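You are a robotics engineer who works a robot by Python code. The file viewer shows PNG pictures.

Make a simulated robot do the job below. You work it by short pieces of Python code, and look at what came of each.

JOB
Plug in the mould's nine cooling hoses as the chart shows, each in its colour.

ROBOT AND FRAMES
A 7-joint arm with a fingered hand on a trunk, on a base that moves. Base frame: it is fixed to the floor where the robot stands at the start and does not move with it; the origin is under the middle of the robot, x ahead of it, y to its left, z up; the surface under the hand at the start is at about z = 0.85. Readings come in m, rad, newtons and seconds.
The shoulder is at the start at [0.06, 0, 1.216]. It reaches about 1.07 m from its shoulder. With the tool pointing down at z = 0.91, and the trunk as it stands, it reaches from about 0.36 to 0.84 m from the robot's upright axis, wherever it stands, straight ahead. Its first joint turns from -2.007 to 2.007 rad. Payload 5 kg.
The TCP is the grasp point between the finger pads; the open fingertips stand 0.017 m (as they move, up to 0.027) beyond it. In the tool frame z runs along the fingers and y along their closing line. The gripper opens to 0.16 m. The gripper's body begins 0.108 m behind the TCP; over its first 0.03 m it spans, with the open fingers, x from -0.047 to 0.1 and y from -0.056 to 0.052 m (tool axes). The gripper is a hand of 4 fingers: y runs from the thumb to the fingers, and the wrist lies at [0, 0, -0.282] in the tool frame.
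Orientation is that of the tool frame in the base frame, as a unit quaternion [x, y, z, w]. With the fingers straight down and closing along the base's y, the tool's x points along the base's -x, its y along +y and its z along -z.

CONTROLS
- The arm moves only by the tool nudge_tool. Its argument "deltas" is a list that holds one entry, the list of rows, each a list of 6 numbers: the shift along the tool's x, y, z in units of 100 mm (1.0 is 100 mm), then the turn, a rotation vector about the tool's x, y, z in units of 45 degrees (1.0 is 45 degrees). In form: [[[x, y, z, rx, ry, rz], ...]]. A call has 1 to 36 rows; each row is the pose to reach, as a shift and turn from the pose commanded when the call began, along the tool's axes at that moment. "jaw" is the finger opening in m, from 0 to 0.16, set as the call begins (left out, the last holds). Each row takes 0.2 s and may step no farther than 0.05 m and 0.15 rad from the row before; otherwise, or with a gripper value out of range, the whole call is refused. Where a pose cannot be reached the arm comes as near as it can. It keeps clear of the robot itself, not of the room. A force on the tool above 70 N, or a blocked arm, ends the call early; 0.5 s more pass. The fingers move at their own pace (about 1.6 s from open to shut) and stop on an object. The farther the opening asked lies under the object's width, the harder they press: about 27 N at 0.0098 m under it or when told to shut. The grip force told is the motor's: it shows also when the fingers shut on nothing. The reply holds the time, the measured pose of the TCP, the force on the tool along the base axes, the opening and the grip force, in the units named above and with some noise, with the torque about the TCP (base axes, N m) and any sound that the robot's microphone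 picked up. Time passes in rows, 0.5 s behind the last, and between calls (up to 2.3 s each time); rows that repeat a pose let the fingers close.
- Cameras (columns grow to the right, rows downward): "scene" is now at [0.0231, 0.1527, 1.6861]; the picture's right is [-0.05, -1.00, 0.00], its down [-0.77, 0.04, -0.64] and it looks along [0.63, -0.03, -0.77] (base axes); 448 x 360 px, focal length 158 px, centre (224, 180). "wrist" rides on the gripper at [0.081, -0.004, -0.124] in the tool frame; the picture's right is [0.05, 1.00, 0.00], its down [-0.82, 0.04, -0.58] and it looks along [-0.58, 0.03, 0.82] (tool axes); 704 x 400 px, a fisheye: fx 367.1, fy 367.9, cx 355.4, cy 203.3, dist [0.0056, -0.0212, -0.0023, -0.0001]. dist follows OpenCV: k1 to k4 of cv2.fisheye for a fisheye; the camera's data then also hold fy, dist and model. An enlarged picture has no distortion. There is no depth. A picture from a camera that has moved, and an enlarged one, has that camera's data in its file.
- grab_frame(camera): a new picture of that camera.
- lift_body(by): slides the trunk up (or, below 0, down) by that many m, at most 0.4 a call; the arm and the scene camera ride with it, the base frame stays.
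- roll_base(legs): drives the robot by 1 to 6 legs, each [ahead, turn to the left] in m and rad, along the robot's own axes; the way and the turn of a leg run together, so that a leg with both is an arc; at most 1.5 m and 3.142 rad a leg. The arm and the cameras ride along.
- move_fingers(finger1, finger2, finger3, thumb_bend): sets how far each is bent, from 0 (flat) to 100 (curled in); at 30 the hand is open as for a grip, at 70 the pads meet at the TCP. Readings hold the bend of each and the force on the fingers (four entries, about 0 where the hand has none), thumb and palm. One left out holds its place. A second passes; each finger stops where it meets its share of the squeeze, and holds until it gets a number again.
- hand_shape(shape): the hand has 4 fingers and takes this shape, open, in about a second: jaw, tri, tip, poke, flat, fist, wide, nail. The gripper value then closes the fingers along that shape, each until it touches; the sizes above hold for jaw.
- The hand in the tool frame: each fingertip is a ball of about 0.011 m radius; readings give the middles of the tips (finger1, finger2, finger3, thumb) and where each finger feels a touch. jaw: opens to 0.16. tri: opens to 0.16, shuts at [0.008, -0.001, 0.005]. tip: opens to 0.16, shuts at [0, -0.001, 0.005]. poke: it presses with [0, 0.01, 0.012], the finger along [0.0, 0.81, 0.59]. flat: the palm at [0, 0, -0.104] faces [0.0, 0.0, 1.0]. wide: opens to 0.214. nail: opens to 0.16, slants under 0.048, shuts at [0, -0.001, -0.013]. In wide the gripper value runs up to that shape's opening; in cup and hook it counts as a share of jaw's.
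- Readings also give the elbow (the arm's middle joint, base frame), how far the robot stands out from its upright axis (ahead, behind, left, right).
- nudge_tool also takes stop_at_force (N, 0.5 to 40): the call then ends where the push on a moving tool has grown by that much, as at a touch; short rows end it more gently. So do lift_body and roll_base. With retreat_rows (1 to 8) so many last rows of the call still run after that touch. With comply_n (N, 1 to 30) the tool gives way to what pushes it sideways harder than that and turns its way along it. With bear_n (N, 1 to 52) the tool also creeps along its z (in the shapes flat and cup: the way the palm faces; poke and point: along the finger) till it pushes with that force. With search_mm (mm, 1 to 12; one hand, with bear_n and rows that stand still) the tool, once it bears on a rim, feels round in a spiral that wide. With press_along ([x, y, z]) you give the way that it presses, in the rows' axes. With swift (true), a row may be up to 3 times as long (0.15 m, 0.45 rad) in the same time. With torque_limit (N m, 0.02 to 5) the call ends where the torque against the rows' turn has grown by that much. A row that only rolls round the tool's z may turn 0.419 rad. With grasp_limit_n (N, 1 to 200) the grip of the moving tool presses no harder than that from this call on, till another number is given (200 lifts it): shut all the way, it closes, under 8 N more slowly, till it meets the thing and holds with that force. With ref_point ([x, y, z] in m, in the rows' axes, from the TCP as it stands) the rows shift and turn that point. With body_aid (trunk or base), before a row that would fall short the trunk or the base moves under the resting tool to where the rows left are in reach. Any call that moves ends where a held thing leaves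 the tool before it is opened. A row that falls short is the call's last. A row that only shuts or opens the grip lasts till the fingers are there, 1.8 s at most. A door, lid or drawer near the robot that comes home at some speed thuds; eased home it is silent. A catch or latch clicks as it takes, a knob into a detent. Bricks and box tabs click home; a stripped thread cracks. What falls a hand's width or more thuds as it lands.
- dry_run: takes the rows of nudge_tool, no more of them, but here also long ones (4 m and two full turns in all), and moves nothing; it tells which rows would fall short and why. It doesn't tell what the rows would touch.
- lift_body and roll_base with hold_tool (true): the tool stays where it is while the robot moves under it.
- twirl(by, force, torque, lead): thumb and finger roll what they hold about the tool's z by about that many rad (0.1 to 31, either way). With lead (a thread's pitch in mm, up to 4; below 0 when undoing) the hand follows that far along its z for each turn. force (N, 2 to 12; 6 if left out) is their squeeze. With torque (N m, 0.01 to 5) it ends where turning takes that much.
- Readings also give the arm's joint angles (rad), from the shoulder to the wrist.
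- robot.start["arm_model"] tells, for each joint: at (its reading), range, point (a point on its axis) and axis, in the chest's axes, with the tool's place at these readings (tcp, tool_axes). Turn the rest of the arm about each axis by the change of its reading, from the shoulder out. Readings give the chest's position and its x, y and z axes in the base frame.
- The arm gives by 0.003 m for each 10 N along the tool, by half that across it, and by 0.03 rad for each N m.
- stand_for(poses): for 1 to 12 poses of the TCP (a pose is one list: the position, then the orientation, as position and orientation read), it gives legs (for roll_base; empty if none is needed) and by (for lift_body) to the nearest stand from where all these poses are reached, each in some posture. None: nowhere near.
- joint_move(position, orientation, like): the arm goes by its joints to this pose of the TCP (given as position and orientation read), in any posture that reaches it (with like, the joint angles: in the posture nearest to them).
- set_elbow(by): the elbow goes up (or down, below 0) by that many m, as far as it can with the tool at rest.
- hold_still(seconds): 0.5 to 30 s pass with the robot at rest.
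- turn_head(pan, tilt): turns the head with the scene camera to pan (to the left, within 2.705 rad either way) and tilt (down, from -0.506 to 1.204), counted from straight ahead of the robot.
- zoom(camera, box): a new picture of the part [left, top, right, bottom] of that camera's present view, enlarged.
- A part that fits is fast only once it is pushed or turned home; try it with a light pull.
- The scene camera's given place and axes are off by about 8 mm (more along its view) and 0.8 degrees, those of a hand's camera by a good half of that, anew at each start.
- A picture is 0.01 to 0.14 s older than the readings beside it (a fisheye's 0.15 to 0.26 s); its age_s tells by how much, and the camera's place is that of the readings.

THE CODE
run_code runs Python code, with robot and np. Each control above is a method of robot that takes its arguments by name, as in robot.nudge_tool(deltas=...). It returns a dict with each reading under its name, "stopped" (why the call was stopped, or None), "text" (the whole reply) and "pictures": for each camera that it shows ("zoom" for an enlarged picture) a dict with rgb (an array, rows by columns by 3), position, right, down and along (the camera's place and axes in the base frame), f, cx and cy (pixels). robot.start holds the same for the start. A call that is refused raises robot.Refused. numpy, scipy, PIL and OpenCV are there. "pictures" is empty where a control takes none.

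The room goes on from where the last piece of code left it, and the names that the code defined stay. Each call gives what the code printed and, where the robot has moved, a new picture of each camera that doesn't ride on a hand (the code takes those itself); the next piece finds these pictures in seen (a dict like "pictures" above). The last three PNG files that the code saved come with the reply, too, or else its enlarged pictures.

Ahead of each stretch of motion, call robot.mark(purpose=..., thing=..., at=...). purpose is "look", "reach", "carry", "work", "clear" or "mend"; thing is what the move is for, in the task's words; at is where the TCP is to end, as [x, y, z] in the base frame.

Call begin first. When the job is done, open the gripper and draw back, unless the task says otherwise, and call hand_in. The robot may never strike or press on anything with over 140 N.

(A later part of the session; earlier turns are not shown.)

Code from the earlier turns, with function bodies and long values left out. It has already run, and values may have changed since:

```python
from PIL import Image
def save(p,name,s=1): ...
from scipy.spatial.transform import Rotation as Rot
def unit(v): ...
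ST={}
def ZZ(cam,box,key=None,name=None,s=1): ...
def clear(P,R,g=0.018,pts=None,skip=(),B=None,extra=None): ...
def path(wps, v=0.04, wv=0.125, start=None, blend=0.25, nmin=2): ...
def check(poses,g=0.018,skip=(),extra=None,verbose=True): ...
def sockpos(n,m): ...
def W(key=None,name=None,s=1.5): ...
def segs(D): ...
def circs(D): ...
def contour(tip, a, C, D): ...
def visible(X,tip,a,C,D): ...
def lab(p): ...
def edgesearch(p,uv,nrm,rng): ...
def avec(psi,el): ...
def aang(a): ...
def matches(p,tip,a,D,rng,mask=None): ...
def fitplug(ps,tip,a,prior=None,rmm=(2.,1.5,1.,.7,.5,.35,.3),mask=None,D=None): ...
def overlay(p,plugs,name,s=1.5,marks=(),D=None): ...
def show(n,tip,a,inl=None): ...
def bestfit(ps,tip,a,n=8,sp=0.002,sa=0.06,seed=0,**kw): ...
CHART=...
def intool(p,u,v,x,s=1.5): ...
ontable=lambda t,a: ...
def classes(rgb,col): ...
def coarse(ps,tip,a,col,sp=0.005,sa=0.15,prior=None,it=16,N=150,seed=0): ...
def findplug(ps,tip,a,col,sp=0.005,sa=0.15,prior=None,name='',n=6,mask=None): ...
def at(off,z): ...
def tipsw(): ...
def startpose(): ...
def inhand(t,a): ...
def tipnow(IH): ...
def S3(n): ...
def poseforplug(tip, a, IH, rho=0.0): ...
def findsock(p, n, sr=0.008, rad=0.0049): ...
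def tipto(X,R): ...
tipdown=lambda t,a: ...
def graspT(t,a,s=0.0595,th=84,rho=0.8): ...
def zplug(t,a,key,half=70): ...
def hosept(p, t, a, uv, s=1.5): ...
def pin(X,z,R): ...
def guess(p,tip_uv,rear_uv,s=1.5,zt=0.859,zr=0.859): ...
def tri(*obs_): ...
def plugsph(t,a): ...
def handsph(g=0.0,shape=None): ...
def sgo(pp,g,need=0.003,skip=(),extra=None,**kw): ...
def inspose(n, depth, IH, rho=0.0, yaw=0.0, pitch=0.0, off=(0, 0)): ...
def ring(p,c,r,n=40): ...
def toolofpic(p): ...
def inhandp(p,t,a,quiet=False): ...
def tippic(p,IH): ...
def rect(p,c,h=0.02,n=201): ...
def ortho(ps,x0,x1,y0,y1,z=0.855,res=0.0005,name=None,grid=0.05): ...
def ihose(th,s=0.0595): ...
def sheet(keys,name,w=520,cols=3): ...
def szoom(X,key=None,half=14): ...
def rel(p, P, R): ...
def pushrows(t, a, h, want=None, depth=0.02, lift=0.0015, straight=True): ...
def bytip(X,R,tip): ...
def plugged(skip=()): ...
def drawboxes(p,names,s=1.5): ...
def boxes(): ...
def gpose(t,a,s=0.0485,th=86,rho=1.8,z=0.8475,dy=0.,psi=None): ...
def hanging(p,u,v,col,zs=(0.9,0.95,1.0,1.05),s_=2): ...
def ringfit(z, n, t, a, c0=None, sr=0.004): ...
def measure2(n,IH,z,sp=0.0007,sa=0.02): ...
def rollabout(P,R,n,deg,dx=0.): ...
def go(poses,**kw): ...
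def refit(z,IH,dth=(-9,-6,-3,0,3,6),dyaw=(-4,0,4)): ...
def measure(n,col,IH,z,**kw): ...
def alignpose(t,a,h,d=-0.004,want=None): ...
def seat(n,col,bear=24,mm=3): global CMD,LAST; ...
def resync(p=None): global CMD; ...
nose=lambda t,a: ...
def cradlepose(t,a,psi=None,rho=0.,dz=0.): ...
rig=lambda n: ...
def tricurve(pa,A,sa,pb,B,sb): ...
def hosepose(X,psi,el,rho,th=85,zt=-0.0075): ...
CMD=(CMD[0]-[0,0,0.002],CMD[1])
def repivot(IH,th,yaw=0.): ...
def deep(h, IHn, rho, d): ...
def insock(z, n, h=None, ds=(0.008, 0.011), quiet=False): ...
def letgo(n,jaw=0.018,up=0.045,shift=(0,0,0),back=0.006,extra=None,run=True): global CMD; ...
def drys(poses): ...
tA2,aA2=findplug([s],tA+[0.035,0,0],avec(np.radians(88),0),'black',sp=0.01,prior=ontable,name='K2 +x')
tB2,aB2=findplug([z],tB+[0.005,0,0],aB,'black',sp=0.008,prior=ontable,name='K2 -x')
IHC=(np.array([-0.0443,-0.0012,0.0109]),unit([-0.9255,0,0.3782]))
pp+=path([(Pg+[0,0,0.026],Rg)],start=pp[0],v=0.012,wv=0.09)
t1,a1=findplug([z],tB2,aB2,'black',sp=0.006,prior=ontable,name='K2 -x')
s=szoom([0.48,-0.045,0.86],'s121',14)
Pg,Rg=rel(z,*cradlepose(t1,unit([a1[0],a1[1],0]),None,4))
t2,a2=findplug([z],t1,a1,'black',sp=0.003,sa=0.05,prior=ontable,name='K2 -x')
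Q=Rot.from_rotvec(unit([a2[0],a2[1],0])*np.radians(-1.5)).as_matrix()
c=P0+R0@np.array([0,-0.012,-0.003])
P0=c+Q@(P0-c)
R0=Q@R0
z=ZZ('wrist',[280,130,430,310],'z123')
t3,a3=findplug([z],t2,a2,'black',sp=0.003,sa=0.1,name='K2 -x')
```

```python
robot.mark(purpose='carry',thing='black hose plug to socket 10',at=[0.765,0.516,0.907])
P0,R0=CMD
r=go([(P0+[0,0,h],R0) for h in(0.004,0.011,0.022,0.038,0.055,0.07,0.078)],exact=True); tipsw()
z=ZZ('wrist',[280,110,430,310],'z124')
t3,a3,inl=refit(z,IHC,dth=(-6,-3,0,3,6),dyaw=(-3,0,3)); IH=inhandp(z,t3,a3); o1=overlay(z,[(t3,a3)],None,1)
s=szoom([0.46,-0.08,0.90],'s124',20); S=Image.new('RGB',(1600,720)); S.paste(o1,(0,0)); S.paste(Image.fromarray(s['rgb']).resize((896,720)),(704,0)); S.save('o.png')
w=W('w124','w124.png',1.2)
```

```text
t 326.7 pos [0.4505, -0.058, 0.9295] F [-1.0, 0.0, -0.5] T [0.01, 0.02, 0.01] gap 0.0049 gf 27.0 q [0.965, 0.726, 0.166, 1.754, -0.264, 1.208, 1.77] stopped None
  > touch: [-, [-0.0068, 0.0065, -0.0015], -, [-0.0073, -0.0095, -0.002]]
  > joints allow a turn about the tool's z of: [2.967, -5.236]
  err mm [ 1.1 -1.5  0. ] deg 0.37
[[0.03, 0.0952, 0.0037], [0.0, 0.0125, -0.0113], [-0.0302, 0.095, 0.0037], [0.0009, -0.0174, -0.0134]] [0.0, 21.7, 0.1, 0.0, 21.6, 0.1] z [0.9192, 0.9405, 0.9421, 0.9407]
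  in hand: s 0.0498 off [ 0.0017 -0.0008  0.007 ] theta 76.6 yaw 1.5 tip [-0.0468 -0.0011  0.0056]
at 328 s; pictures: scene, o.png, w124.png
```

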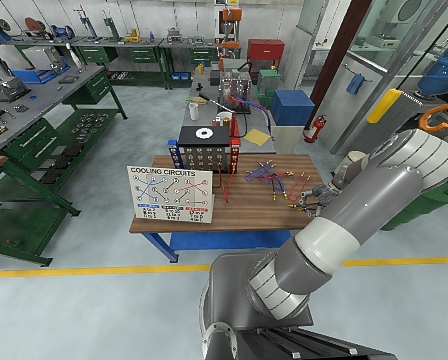

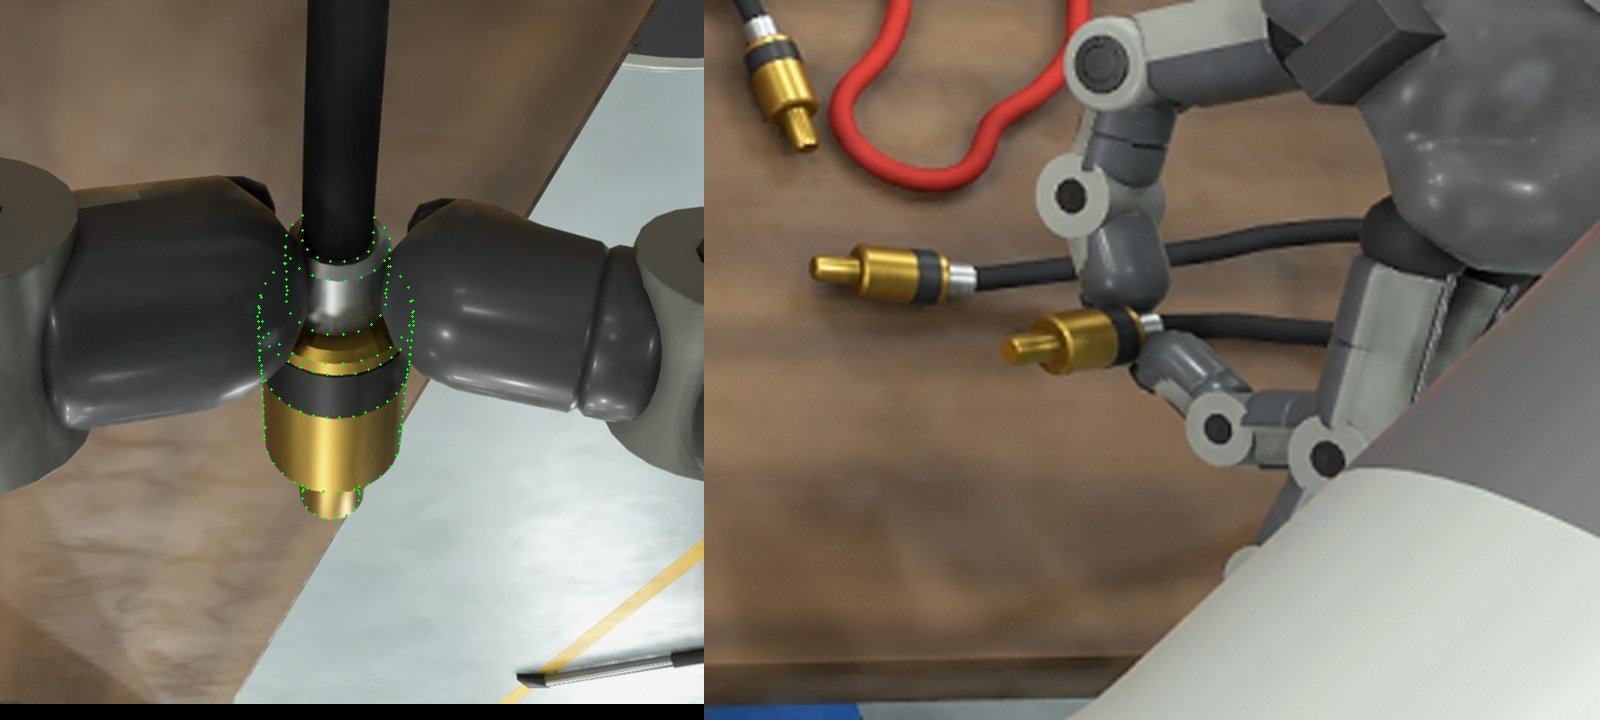

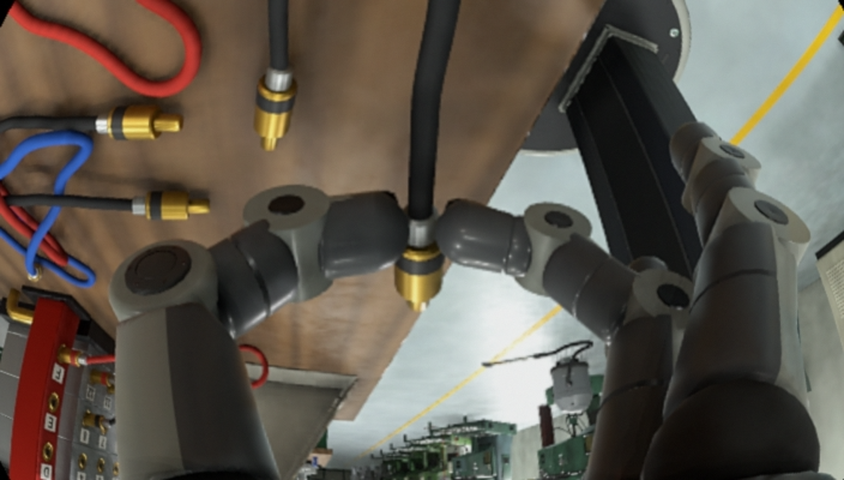

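```python
import inspect
print(IH,IHC,CMD)
w=W('w0','a.png'); z=ZZ('wrist',[280,150,430,330],'z0','b.png')
s=dict(robot.grab_frame(camera='scene')['pictures']['scene']); 
s=ZZ('scene',[60,40,340,265],'s0','c.png')
```

```text
(array([-0.0468, -0.0011,  0.0056]), array([-0.9725,  0.0255,  0.2314])) (array([-0.0443, -0.0012,  0.0109]), array([-0.9257,  0.    ,  0.3783])) (array([ 0.4494, -0.0565,  0.9295]), array([[ 0.1559, -0.9816, -0.11  ],
       [-0.9126, -0.1857,  0.3642],
       [-0.3779,  0.0436, -0.9248]]))
at 328 s; pictures: a.png, b.png, c.png
```

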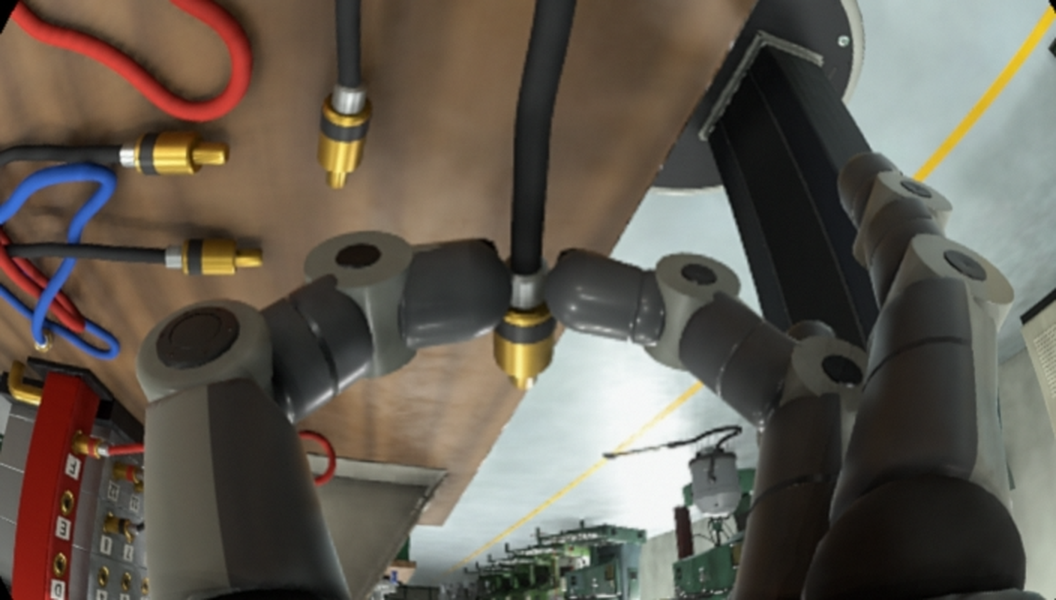

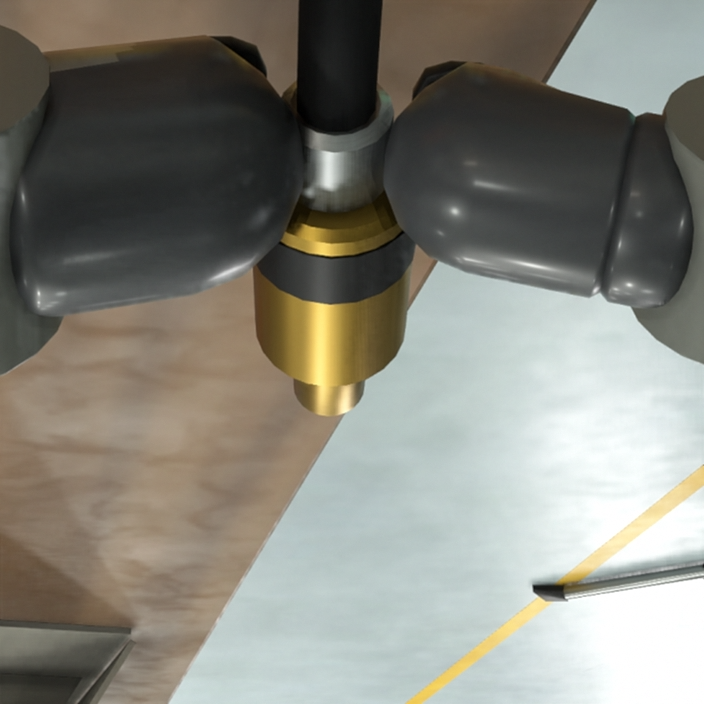

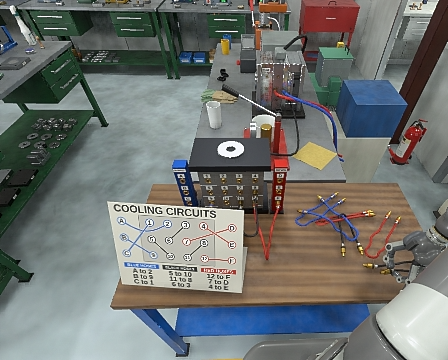

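```python
ex=plugged()
for nm,ih in (('now',IH),('85',repivot(IH,85)),('hose80',ihose(80))):
    for rho in(-4,0,4):
        for yaw,pitch in((0,0),(3,0),(5,0),(3,3)):
            P,R=inspose('10',0.013,ih,rho,yaw,pitch)
            print(nm,rho,yaw,pitch,clear(P,R,0.002,extra=ex)[:3], clear(P,R,0.018,extra=ex)[:1])
```

```text
now -4 0 0 [(-0.0074, 'f3', 'mould'), (0.0054, 'f2', 'p9'), (0.0094, 'f3', 'p9')] [(-0.0027, 'f3', 'postL')]
now -4 3 0 [(-0.0025, 'f3', 'mould'), (0.0077, 'th', 'p11'), (0.0081, 'f2', 'p9')] [(0.0013, 'f2', 'p9')]
now -4 5 0 [(0.0008, 'f3', 'mould'), (0.0059, 'th', 'p11'), (0.0077, 'f3', 'p9')] [(0.0006, 'th', 'p11')]
now -4 3 3 [(-0.0027, 'f3', 'mould'), (0.0065, 'th', 'p11'), (0.007, 'f2', 'p9')] [(0.0001, 'th', 'p11')]
now 0 0 0 [(-0.0074, 'f3', 'mould'), (0.0077, 'f2', 'p9'), (0.0084, 'th', 'p11')] [(-0.0023, 'f3', 'postL')]
now 0 3 0 [(-0.0025, 'f3', 'mould'), (0.0058, 'th', 'p11'), (0.0095, 'f3', 'p9')] [(-0.0008, 'th', 'p11')]
now 0 5 0 [(0.0008, 'f3', 'mould'), (0.0039, 'th', 'p11'), (0.0089, 'f3', 'p9')] [(-0.0022, 'th', 'p11')]
now 0 3 3 [(-0.0027, 'f3', 'mould'), (0.0046, 'th', 'p11'), (0.009, 'f2', 'p9')] [(-0.0024, 'th', 'p11')]
now 4 0 0 [(-0.0074, 'f3', 'mould'), (0.0058, 'th', 'p11'), (0.0102, 'f2', 'p9')] [(-0.0014, 'f3', 'postL')]
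now 4 3 0 [(-0.0025, 'f3', 'mould'), (0.0034, 'th', 'p11'), (0.0114, 'f3', 'p9')] [(-0.0033, 'th', 'p11')]
now 4 5 0 [(0.0008, 'f3', 'mould'), (0.002, 'th', 'p11'), (0.0109, 'f3', 'p9')] [(-0.0049, 'th', 'p11')]
now 4 3 3 [(-0.0027, 'f3', 'mould'), (0.0017, 'th', 'p11'), (0.0109, 'f3', 'p9')] [(-0.0043, 'th', 'p11')]
85 -4 0 0 [(-0.005, 'palm', 'mould'), (-0.0041, 'f3', 'mould'), (0.0012, 'palm', 'top')] [(-0.005, 'palm', 'mould')]
85 -4 3 0 [(-0.0049, 'palm', 'mould'), (0.0002, 'palm', 'top'), (0.0009, 'f3', 'mould')] [(-0.0049, 'palm', 'mould')]
85 -4 5 0 [(-0.0049, 'palm', 'mould'), (-0.0004, 'palm', 'top'), (0.0033, 'f3', 'mould')] [(-0.0049, 'palm', 'mould')]
85 -4 3 3 [(0.0004, 'f3', 'mould'), (0.001, 'palm', 'mould'), (0.0056, 'f3', 'p9')] [(-0.0003, 'th', 'p11')]
85 0 0 0 [(-0.005, 'palm', 'mould'), (-0.004, 'f3', 'mould'), (0.0028, 'palm', 'top')] [(-0.005, 'palm', 'mould')]
85 0 3 0 [(-0.0049, 'palm', 'mould'), (0.0009, 'f3', 'mould'), (0.0019, 'palm', 'top')] [(-0.0049, 'palm', 'mould')]
85 0 5 0 [(-0.0049, 'palm', 'mould'), (0.0014, 'palm', 'top'), (0.0029, 'th', 'p11')] [(-0.0049, 'palm', 'mould')]
85 0 3 3 [(0.0004, 'f3', 'mould'), (0.001, 'palm', 'mould'), (0.004, 'th', 'p11')] [(-0.0024, 'th', 'p11')]
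85 4 0 0 [(-0.005, 'palm', 'mould'), (-0.0039, 'f3', 'mould'), (0.0009, 'palm', 'top')] [(-0.005, 'palm', 'mould')]
85 4 3 0 [(-0.0049, 'palm', 'mould'), (0.0009, 'f3', 'mould'), (0.002, 'palm', 'top')] [(-0.0049, 'palm', 'mould')]
85 4 5 0 [(-0.0049, 'palm', 'mould'), (0.0009, 'th', 'p11'), (0.0028, 'palm', 'top')] [(-0.0056, 'th', 'p11')]
85 4 3 3 [(0.0005, 'f3', 'mould'), (0.001, 'palm', 'mould'), (0.0014, 'th', 'p11')] [(-0.0044, 'th', 'p11')]
hose80 -4 0 0 [(0.0055, 'f2', 'p9'), (0.0056, 'f3', 'p9'), (0.0059, 'f3', 'mould')] [(-0.0007, 'f2', 'p9')]
hose80 -4 3 0 [(0.004, 'f3', 'p9'), (0.0065, 'th', 'p11'), (0.0079, 'f2', 'p9')] [(-0.0001, 'th', 'p11')]
hose80 -4 5 0 [(0.0032, 'f3', 'p9'), (0.0046, 'th', 'p11'), (0.0098, 'f2', 'p9')] [(-0.0015, 'th', 'p11')]
hose80 -4 3 3 [(0.0029, 'f3', 'p9'), (0.0051, 'th', 'p11'), (0.006, 'f2', 'p9')] [(-0.002, 'th', 'p11')]
hose80 0 0 0 [(0.0059, 'f3', 'mould'), (0.0066, 'th', 'p11'), (0.0082, 'f3', 'p9')] [(0.0005, 'th', 'p11')]
hose80 0 3 0 [(0.0044, 'th', 'p11'), (0.0067, 'f3', 'p9'), (0.0108, 'f2', 'p9')] [(-0.0024, 'th', 'p11')]
hose80 0 5 0 [(0.0029, 'th', 'p11'), (0.0058, 'f3', 'p9'), (0.0125, 'f2', 'p9')] [(-0.0041, 'th', 'p11')]
hose80 0 3 3 [(0.0022, 'th', 'p11'), (0.0054, 'f3', 'p9'), (0.0086, 'f2', 'p9')] [(-0.0038, 'th', 'p11')]
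hose80 4 0 0 [(0.0039, 'th', 'p11'), (0.0059, 'f3', 'mould'), (0.0099, 'f3', 'p9')] [(-0.0016, 'th', 'p11')]
hose80 4 3 0 [(0.0013, 'th', 'p11'), (0.0083, 'f3', 'p9'), (0.0108, 'f3', 'mould')] [(-0.0042, 'th', 'p11')]
hose80 4 5 0 [(-0.0003, 'th', 'p11'), (0.0071, 'f3', 'p9'), (0.0141, 'f3', 'mould')] [(-0.0061, 'th', 'p11')]
hose80 4 3 3 [(-0.0005, 'th', 'p11'), (0.0078, 'f3', 'p9'), (0.0103, 'f3', 'mould')] [(-0.006, 'th', 'p11')]
at 328 s; pictures: none, as the robot has not moved
```

```python
P0,R0=CMD
robot.mark(purpose='mend',thing='black plug: set down to take it behind the ferrule',at=[float(P0[0]),float(P0[1]),0.853])
pp=path([(np.array([P0[0],P0[1],0.8535]),R0)],start=CMD,v=0.025)
r=go(pp,exact=True); tipsw()
z=ZZ('wrist',[280,120,430,300],'z1','b.png'); w=W('w1','a.png')
t,a,inl=refit(z,IH); show('held',t,a,inl); print(inhandp(z,t,a))
```

```text
t 329.2 pos [0.4482, -0.0557, 0.8534] F [-0.6, 0.6, -0.4] T [-0.01, -0.02, -0.03] gap 0.0044 gf 12.3 q [0.962, 0.871, 0.161, 1.73, -0.234, 1.063, 1.806] stopped None
  > touch: [-, [-0.0062, 0.0062, -0.0012], -, [-0.0062, -0.01, -0.0022]]
  > joints allow a turn about the tool's z of: [2.967, -5.411]
  err mm [-1.2  0.8 -0.1] deg 0.37
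[[0.0305, 0.0935, 0.005], [0.0, 0.0125, -0.0113], [-0.0304, 0.0925, 0.0049], [0.0009, -0.0174, -0.0134]] [0.1, 14.8, 0.0, 0.1, 15.1, 0.1] z [0.8416, 0.8644, 0.8649, 0.8646]
held tip [ 0.4415 -0.01    0.8643] psi 102.1 el 6.6 inl 72
  in hand: s 0.0501 off [ 0.0018 -0.0006  0.0064] theta 74.0 yaw 1.4 tip [-0.0463 -0.0009  0.0072]
(array([-0.0463, -0.0009,  0.0072]), array([-0.9611,  0.0252,  0.2752]))
at 329 s; pictures: scene, b.png, a.png
```

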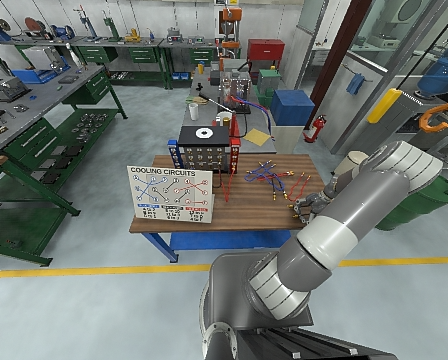

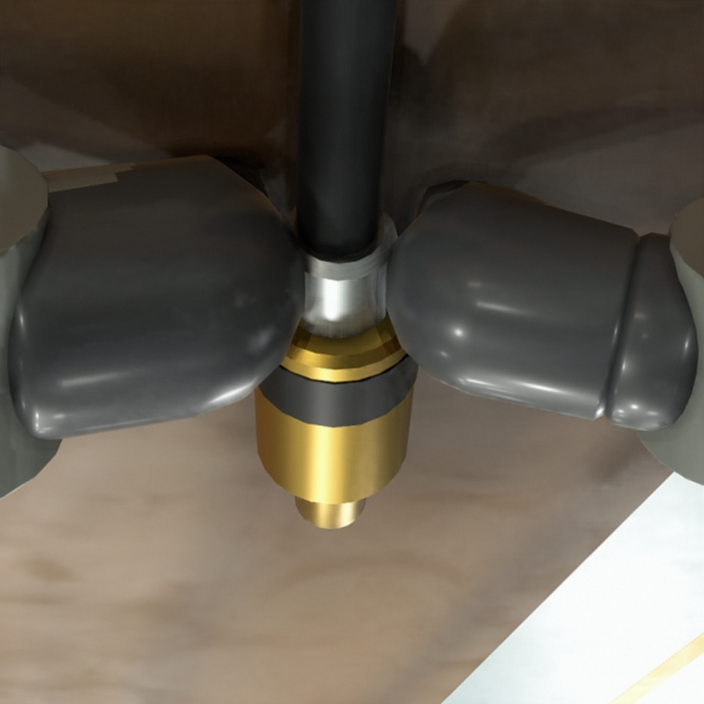

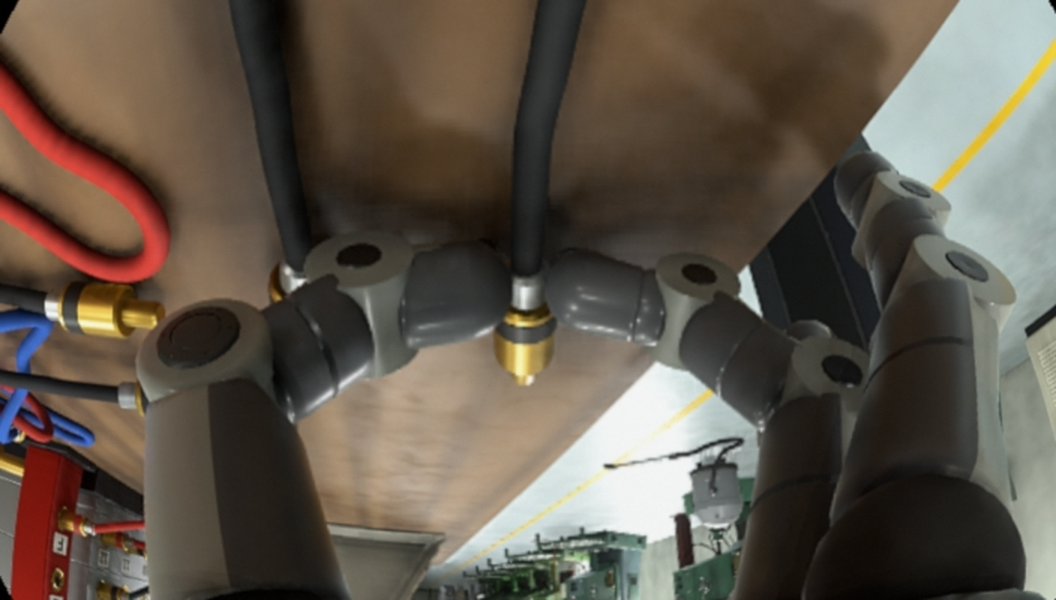

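```python
ZLAST=z
tt=t.copy(); aa=avec(np.radians(102),0); tt=t-a*0.045+aa*0.045; tt[2]=0.859
Pg,Rg=gpose(tt,aa,0.060,85,1.2,0.8485,psi=101.)
Pg,Rg=rel(z,Pg,Rg)
print(Pg,CMD[0])
robot.mark(purpose='reach',thing='black hose behind its plug',at=[float(x) for x in Pg])
pp=[CMD,CMD]+path([(Pg,Rg)],start=CMD,v=0.01,wv=0.1)
check(pp,0.019,skip=('table',))
r=go(pp,jaw=0.019,exact=True); tipsw()
z=ZZ('wrist',[270,110,440,330],'z1','b.png'); w=W('w1','a.png')
t,a=findplug([z],tt,aa,'black',0.004,0.1,prior=ontable,name='K2a'); print(inhandp(z,t,a))
overlay(z,[(t,a)],'b.png',1)
```

```text
[ 0.4527 -0.0691  0.8488] [ 0.4494 -0.0565  0.8535]
7 rows; ik err 0.0000 q [ 0.84  0.74  0.08  1.95 -0.2   0.62  2.05] 
  clear: [(0.419, ('th', 'postR'), 6), (0.4271, ('palm', 'postR'), 6), (0.4376, ('fore', 'postR'), 6), (0.4416, ('wr', 'postR'), 6), (0.4634, ('th', 'mbase'), 6), (0.4672, ('palm', 'chart'), 6)]
t 331.8 pos [0.4516, -0.0702, 0.8485] F [-0.5, 0.0, 0.5] T [-0.02, -0.01, 0.02] gap 0.0198 gf 0.1 q [0.833, 0.745, 0.07, 1.941, -0.192, 0.641, 2.042] stopped None
  > touch: [-, -, -, [0.0039, -0.0203, -0.0022]]
  > joints allow a turn about the tool's z of: [2.618, -5.76]
  err mm [-1.1 -1.1 -0.3] deg 0.80
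[[0.0304, 0.123, -0.0138], [-0.0004, 0.0201, -0.012], [-0.0302, 0.1239, -0.0143], [-0.0005, -0.0222, -0.0139]] [0.0, 0.0, 0.0, 0.0, 0.7, 0.0] z [0.8628, 0.8611, 0.8693, 0.8617]
K2a tip [ 0.4428 -0.0117  0.8571] psi 100.8 el -1.4 inl (130, 424)
  in hand: s 0.0593 off [0.0005 0.0005 0.0039] theta 83.1 yaw -0.1 tip [-0.0584 -0.0011 -0.002 ]
(array([-0.0584, -0.0011, -0.002 ]), array([-0.9927, -0.0016,  0.1203]))
at 332 s; pictures: scene, a.png, b.png
```

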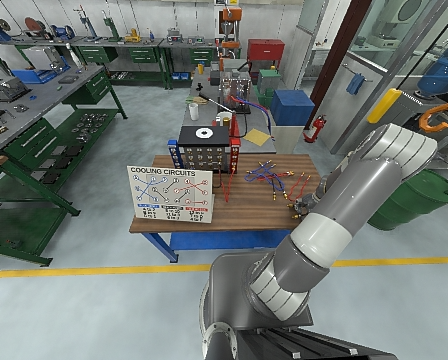

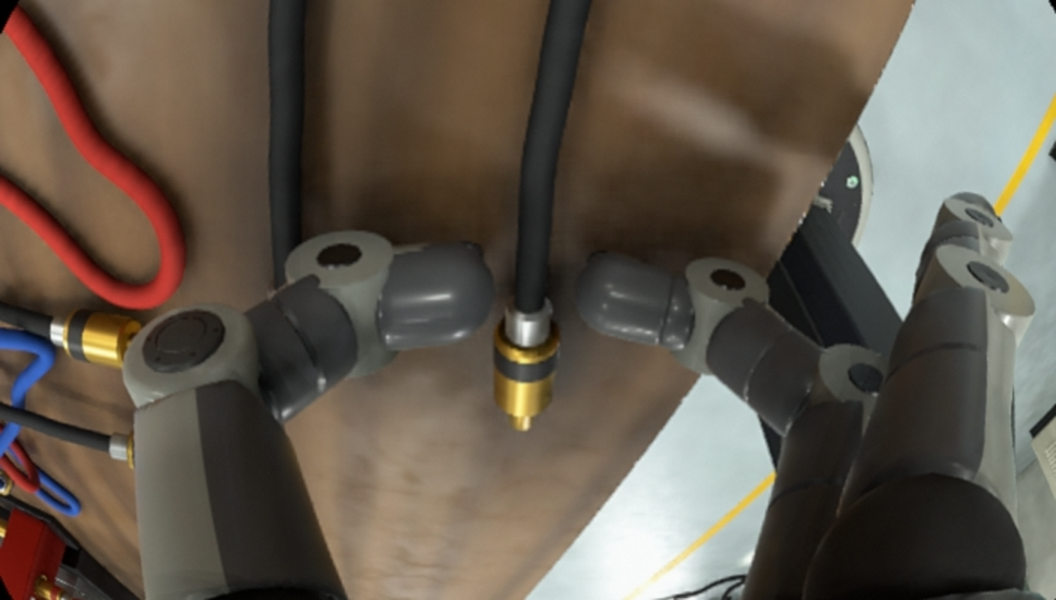

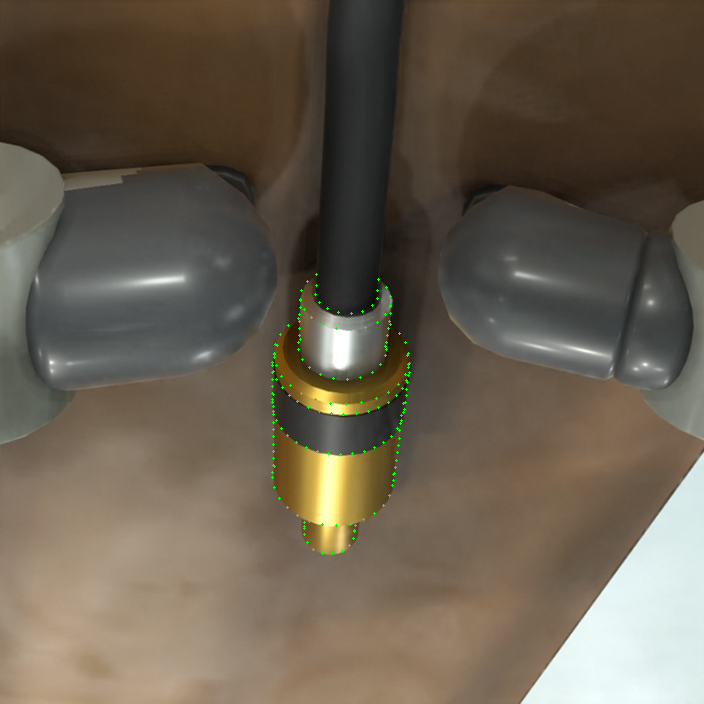

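```python
P0,R0=CMD
Pg=P0+np.array([0,0,-0.0006])-aa*0.0005
robot.mark(purpose='reach',thing='black hose behind its plug',at=[float(x) for x in Pg])
r=go([(Pg,R0)]*4,jaw=0.0,exact=True); tipsw()
print(r['text'][:100])
```

```text
t 333.1 pos [0.4536, -0.069, 0.8485] F [1.1, 0.1, 2.4] T [0.03, -0.02, -0.01] gap 0.0017 gf 26.8 q [0.831, 0.745, 0.068, 1.939, -0.194, 0.639, 2.046] stopped None
  > mean force: [0.24, 0.39, 3.52]
  > touch: [-, [-0.0077, 0.0031, -0.011], -, [0.001, -0.0101, -0.0044]]
  > joints allow a turn about the tool's z of: [2.618, -5.585]
  err mm [0.8 0.6 0.3] deg 0.69
[[0.0297, 0.1196, -0.0111], [0.0005, 0.0087, -0.0115], [-0.0301, 0.1204, -0.0127], [0.0006, -0.0144, -0.0137]] [0.0, 0.7, 0.1, 0.1, 3.4, 0.0] z [0.8602, 0.8602, 0.8675, 0.8617]
time: 333.1
position: [0.4536, -0.069, 0.8485]
orientation: [0.769, -0.637, -0.046, -0.019]
force: [
at 333 s; pictures: scene
```

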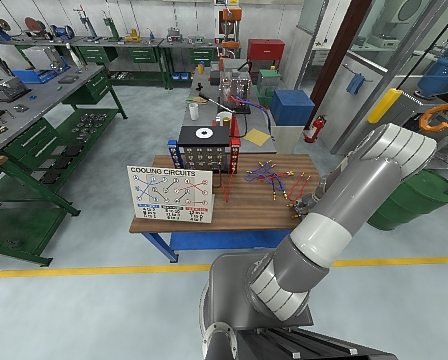

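```python
z=ZZ('wrist',[280,150,430,330],'z2','b.png')
t,a,inl=refit(z,ihose(82)); show('held',t,a,inl); IH=inhandp(z,t,a)
print(list(ST.keys()))
szoom(np.array([0.72,0.55,0.92]),'sm',40); save(ST['sm'],'c.png',2)
```

```text
held tip [ 0.4409 -0.0106  0.8573] psi 102.3 el -0.3 inl 96
  in hand: s 0.0609 off [ 0.0003 -0.0004  0.0033] theta 84.2 yaw 1.3 tip [-0.0603 -0.0005 -0.0036]
['s0_mould', 's0_h1', 's0_h2', 's0_h3', 'w0_h1', 'w0_h2', 'w0', 's1_mould', 's1_h1', 's1_h2', 's1_chart', 'w1', 'w1_h1', 'w1_h2', 'w1_post', 'p1', 'p2', 'p3', 'p4', 'p5', 'pa', 'pb', 'pw', 'w2', 'w2_a', 'w2_b', 'w3', 'w3_a', 's3', 'w4', 'w4_a', 's4', 'w5_a', 'w6_a', 's6', 'w7_a', 's7', 'w8', 'w8_a', 's8', 'w9', 'w9_a', 's9', 'w10', 's10', 'w11', 's11', 'w12', 's12', 'w13', 's13', 'w13_a', 'w14_a', 'w14', 's14', 'w15_a', 's15', 'w16', 'w16_a', 's16', 'w17', 's17', 'w18', 's18', 'w19', 's19', 'w19_a', 'w20', 's20', 'w21_a', 'w22_a', 'w23', 'w23_a', 's23', 'w24', 'w24_a', 'w25_a', 'w26_a', 's26', 'w27', 'w27_a', 's27', 'w28', 's28', 'w28_s', 'w29', 's29', 'w29_a', 'w30_a', 'w31_a', 'w32_a', 'w33_a', 's33', 's33b', 'w34', 's34', 'w34_a', 'w35', 'w35_a', 's35', 'w36', 'w36_a', 's36', 'w37', 'w37_a', 's37', 'w38', 'w38_a', 's38', 'w39', 'w39_a', 's39', 'w40', 's40', 'w41', 'w42', 's42', 'w42_a', 's43', 'w44', 'w44_a', 'w45_a', 'w46_a', 'w47_a', 'w48_a', 'w48', 's48', 'w49_a', 'w49', 'w50', 'z50', 'w51', 'z51', 'z52', 'w53', 'z53', 'z54', 'z55', 'z56', 'w56', 'w57', 's57', 's58', 's59', 's60', 'w61', 'z61', 'z62', 'z63', 'z64', 'w64', 's64', 'z65', 'z66', 'z67', 'z68', 'w69', 's69', 's70', 'w71', 's71', 'w72', 'z72', 's72', 'z73', 'w74', 's74', 'w75', 's75', 'z75', 's75z', 'w76', 's76', 'z76', 's76z', 'w77', 'z77', 'w78', 'z78', 'z79', 'z80', 'w80', 's81', 's81b', 'w82', 'z82', 's82', 'z83', 'w83',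 'z84', 'z85', 'z86', 'w86', 's86', 's87', 'w88', 'z88', 'w89', 'z89', 'w90', 's90', 'z91', 'w92', 'z92', 's92', 'z93', 'z94', 'w95', 's95', 's95z', 'w96', 'z96', 'w97', 'z97', 'z98', 'z99', 'w100', 's100', 'z100', 'w101', 's101', 'z102', 'w103', 's103', 'w104', 's104', 'w105', 's105', 'z105', 'z106', 'w107', 'z107', 'z108', 'z109', 'z110', 'z111', 'w112', 'z112', 'w113', 'z113', 'z114', 'z115', 'z116', 'w117', 's117', 's118', 'w119', 'z119a', 'z119b', 'w120', 's120', 'z120', 'w121', 'z121', 'z121a', 's121', 'z122', 'z123', 'z124', 's124', 'w124', 'z0', 's0', 'z1', 'z2']
at 333 s; pictures: b.png, c.png
```

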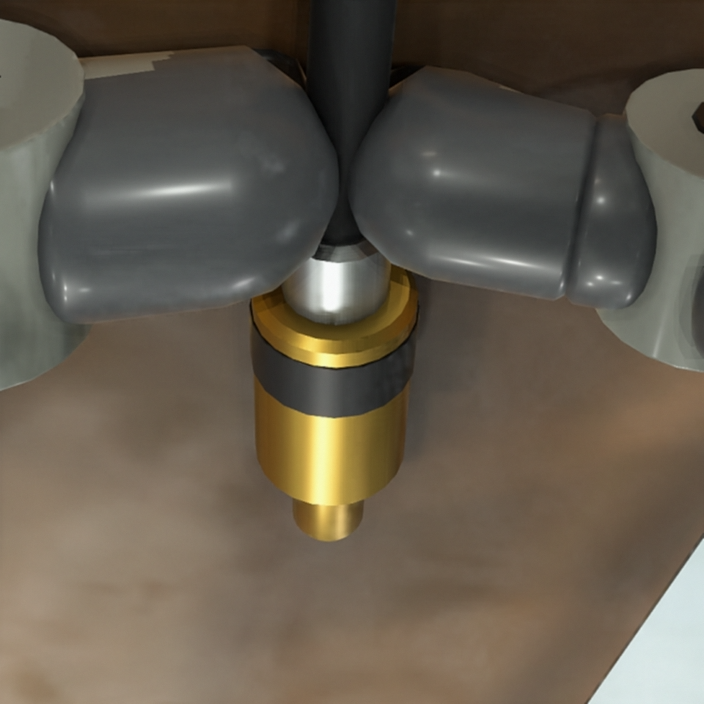

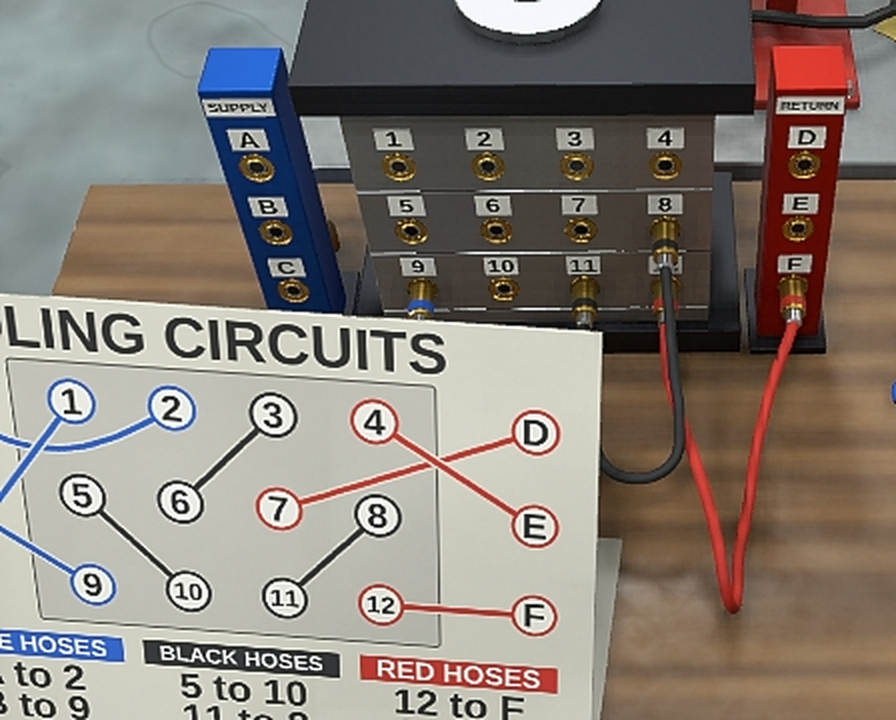

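```python
sheet(['w103','w104','w112','w113','w117','w119'],'a.png',w=780,cols=2)
sheet(['w90','w92','w95','w96','w100','w101'],'b.png',w=780,cols=2)
```

```text
at 333 s; pictures: a.png, b.png
```

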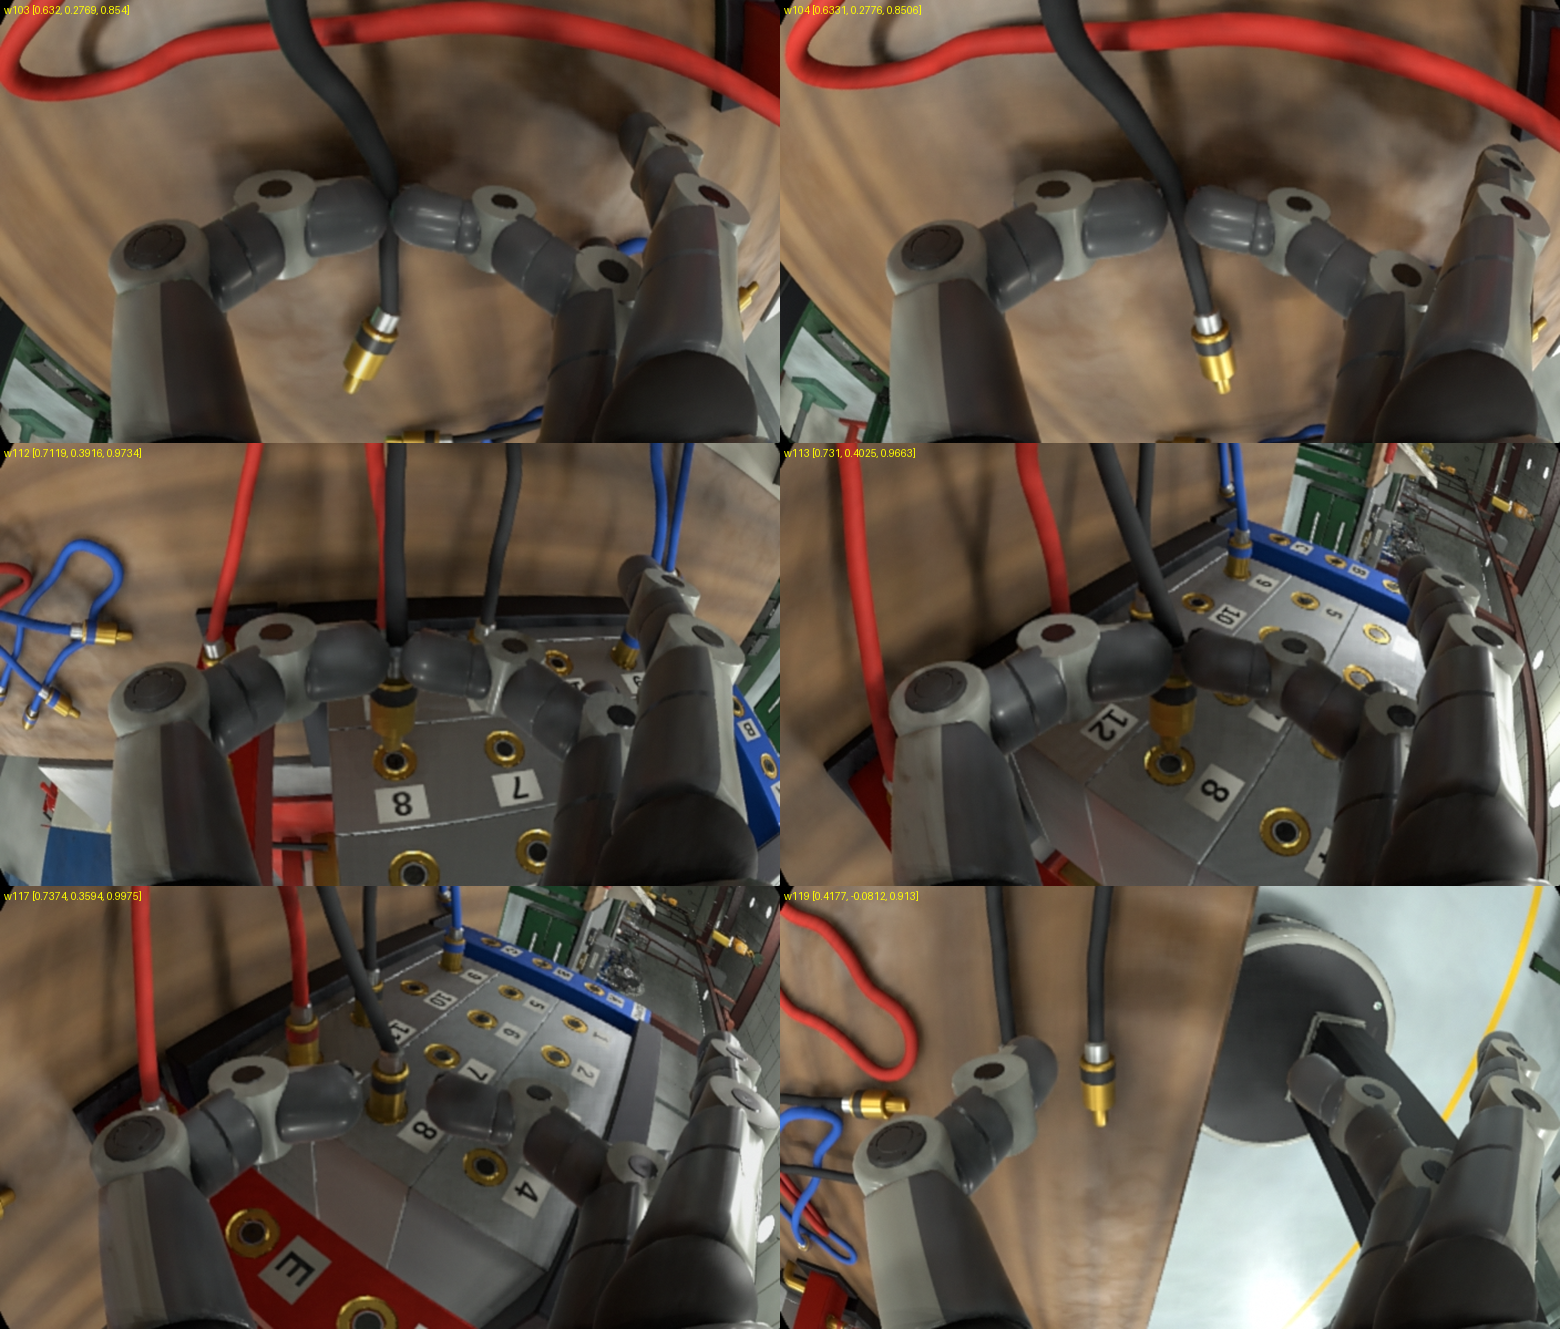

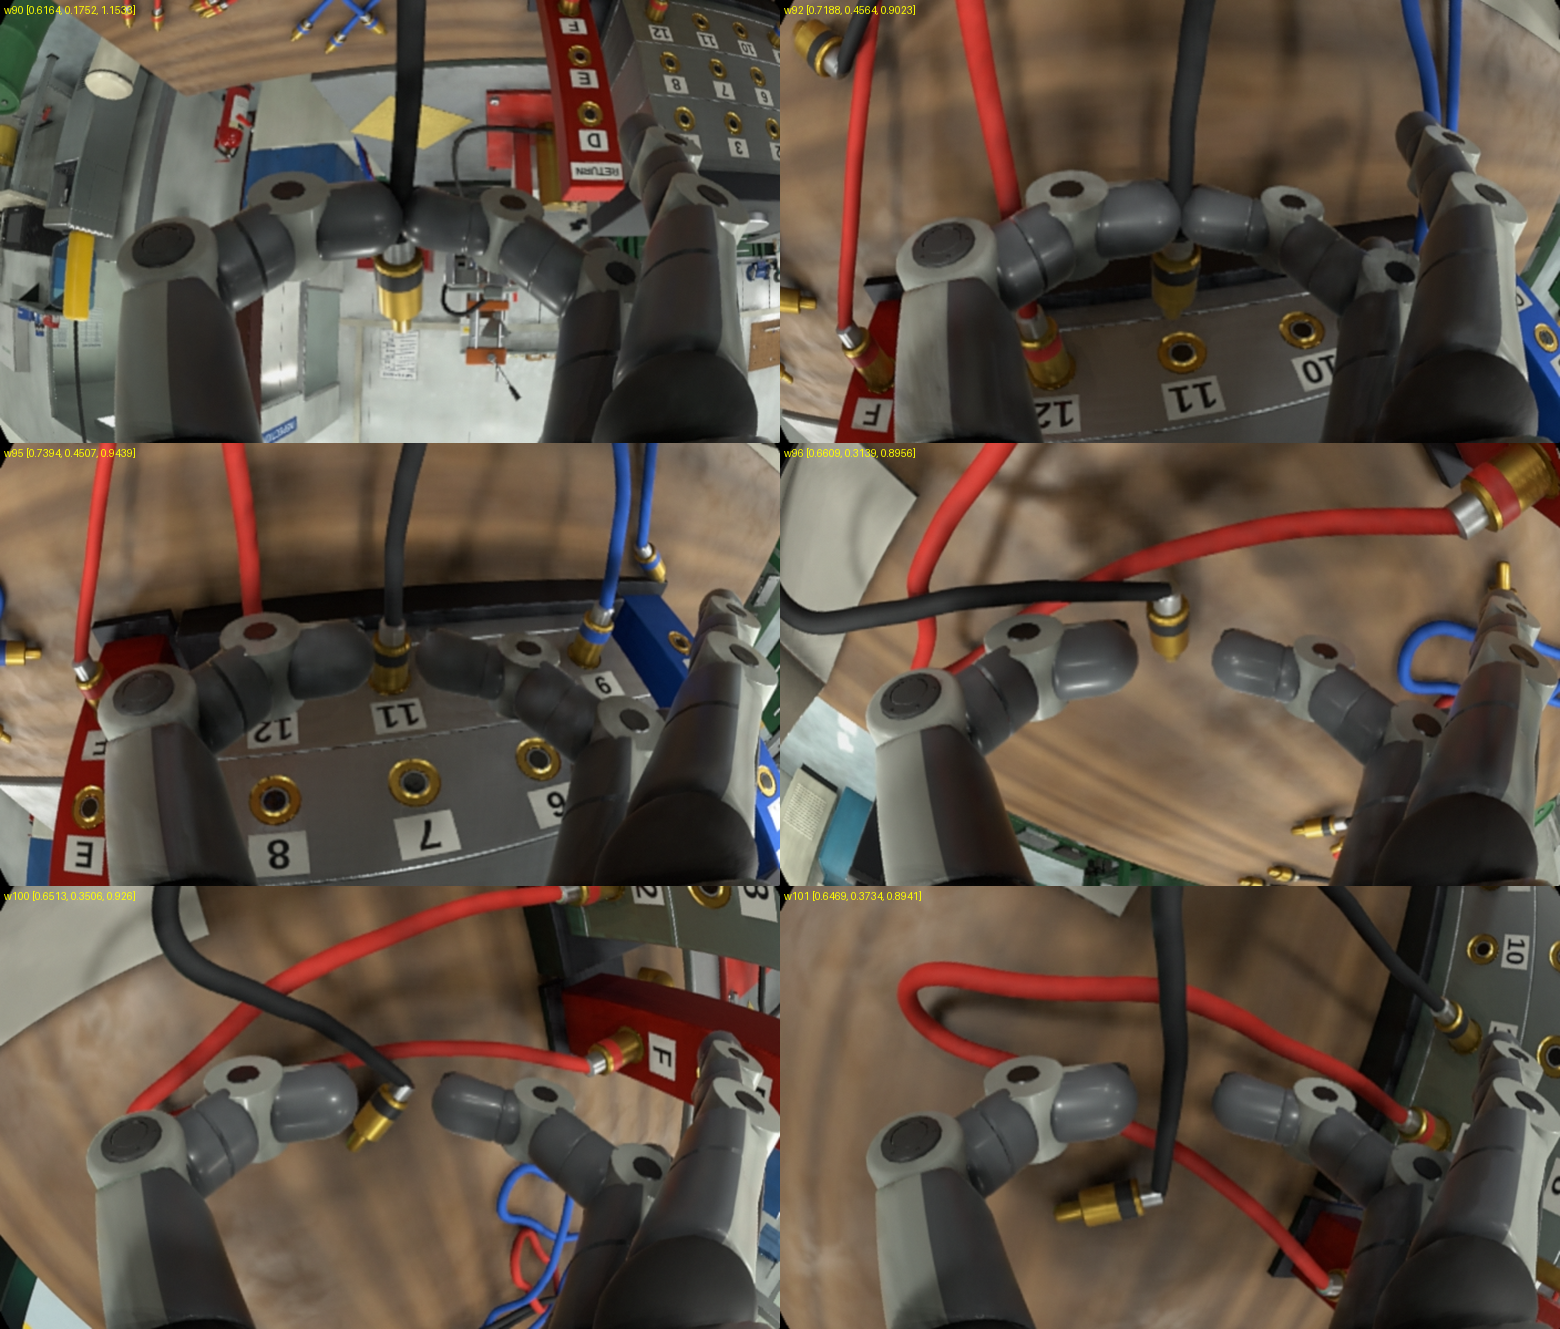

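```python
ortho([ST['s118'],ST['s117']],0.38,0.98,-0.35,0.3,name='a.png',res=0.0007)
print(ST['s118']['rgb'].shape, CHART)
for k,v in boxes().items(): print(k,np.round(v[0],3),np.round(v[2],3))
```

```text
(360, 448, 3) [ 0.4208  0.4488 -0.1035  0.4224  0.3018  0.5253]
mould [0.871 0.486 0.97 ] [0.074 0.125 0.12 ]
top [0.87  0.486 1.09 ] [0.085 0.147 0.014]
mbase [0.87  0.486 0.863] [0.085 0.147 0.013]
postR [0.819 0.301 0.974] [0.023 0.024 0.124]
postL [0.82  0.67  0.974] [0.023 0.024 0.124]
table [0.68 0.29 0.8 ] [0.3   0.605 0.05 ]
chart [0.52  0.651 0.983] [0.003 0.211 0.151]
gusR [0.547 0.519 0.95 ] [0.035 0.002 0.11 ]
gusL [0.573 0.772 0.95 ] [0.035 0.002 0.11 ]
plate [0.538 0.649 0.852] [0.096 0.211 0.002]
at 333 s; pictures: a.png
```

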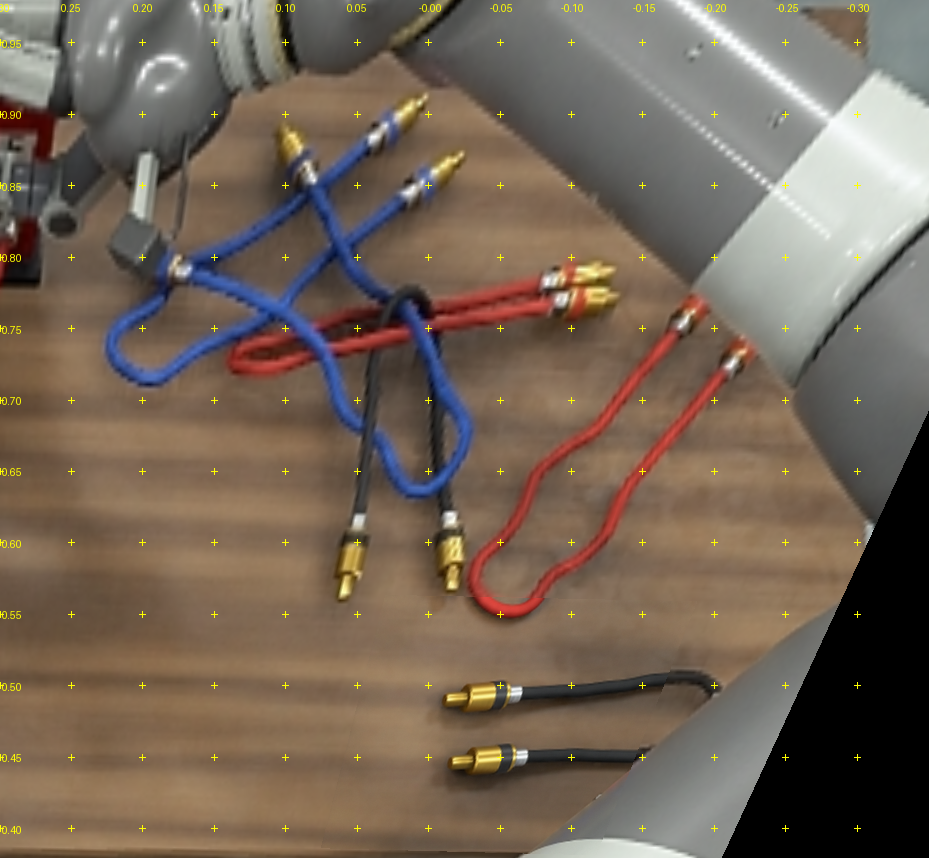

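```python
wps=[(CMD[0]+[0,0,0.05],CMD[1]),hosepose([0.47,-0.055,1.02],112,4,1),hosepose([0.49,-0.02,1.13],150,5,0),hosepose([0.53,0.04,1.20],210,5,0),hosepose([0.60,0.11,1.25],285,12,0),hosepose([0.74,0.22,1.30],360,38,0)]
pp=path(wps,start=CMD,v=0.04,wv=0.14)
check(pp,0.0,skip=('table',)); 
drys(pp)
```

```text
38 rows; ik err 0.0000 q [ 0.87  0.09  0.84  1.84 -0.22  0.57 -1.72] 
  clear: [(0.1683, ('f1', 'top'), 37), (0.1708, ('f1', 'postR'), 31), (0.189, ('f1', 'mould'), 37), (0.1916, ('f3', 'postR'), 32), (0.1984, ('f3', 'top'), 35), (0.2088, ('f2', 'postR'), 37)]
dry: every row is in reach
at 333 s; pictures: scene
```

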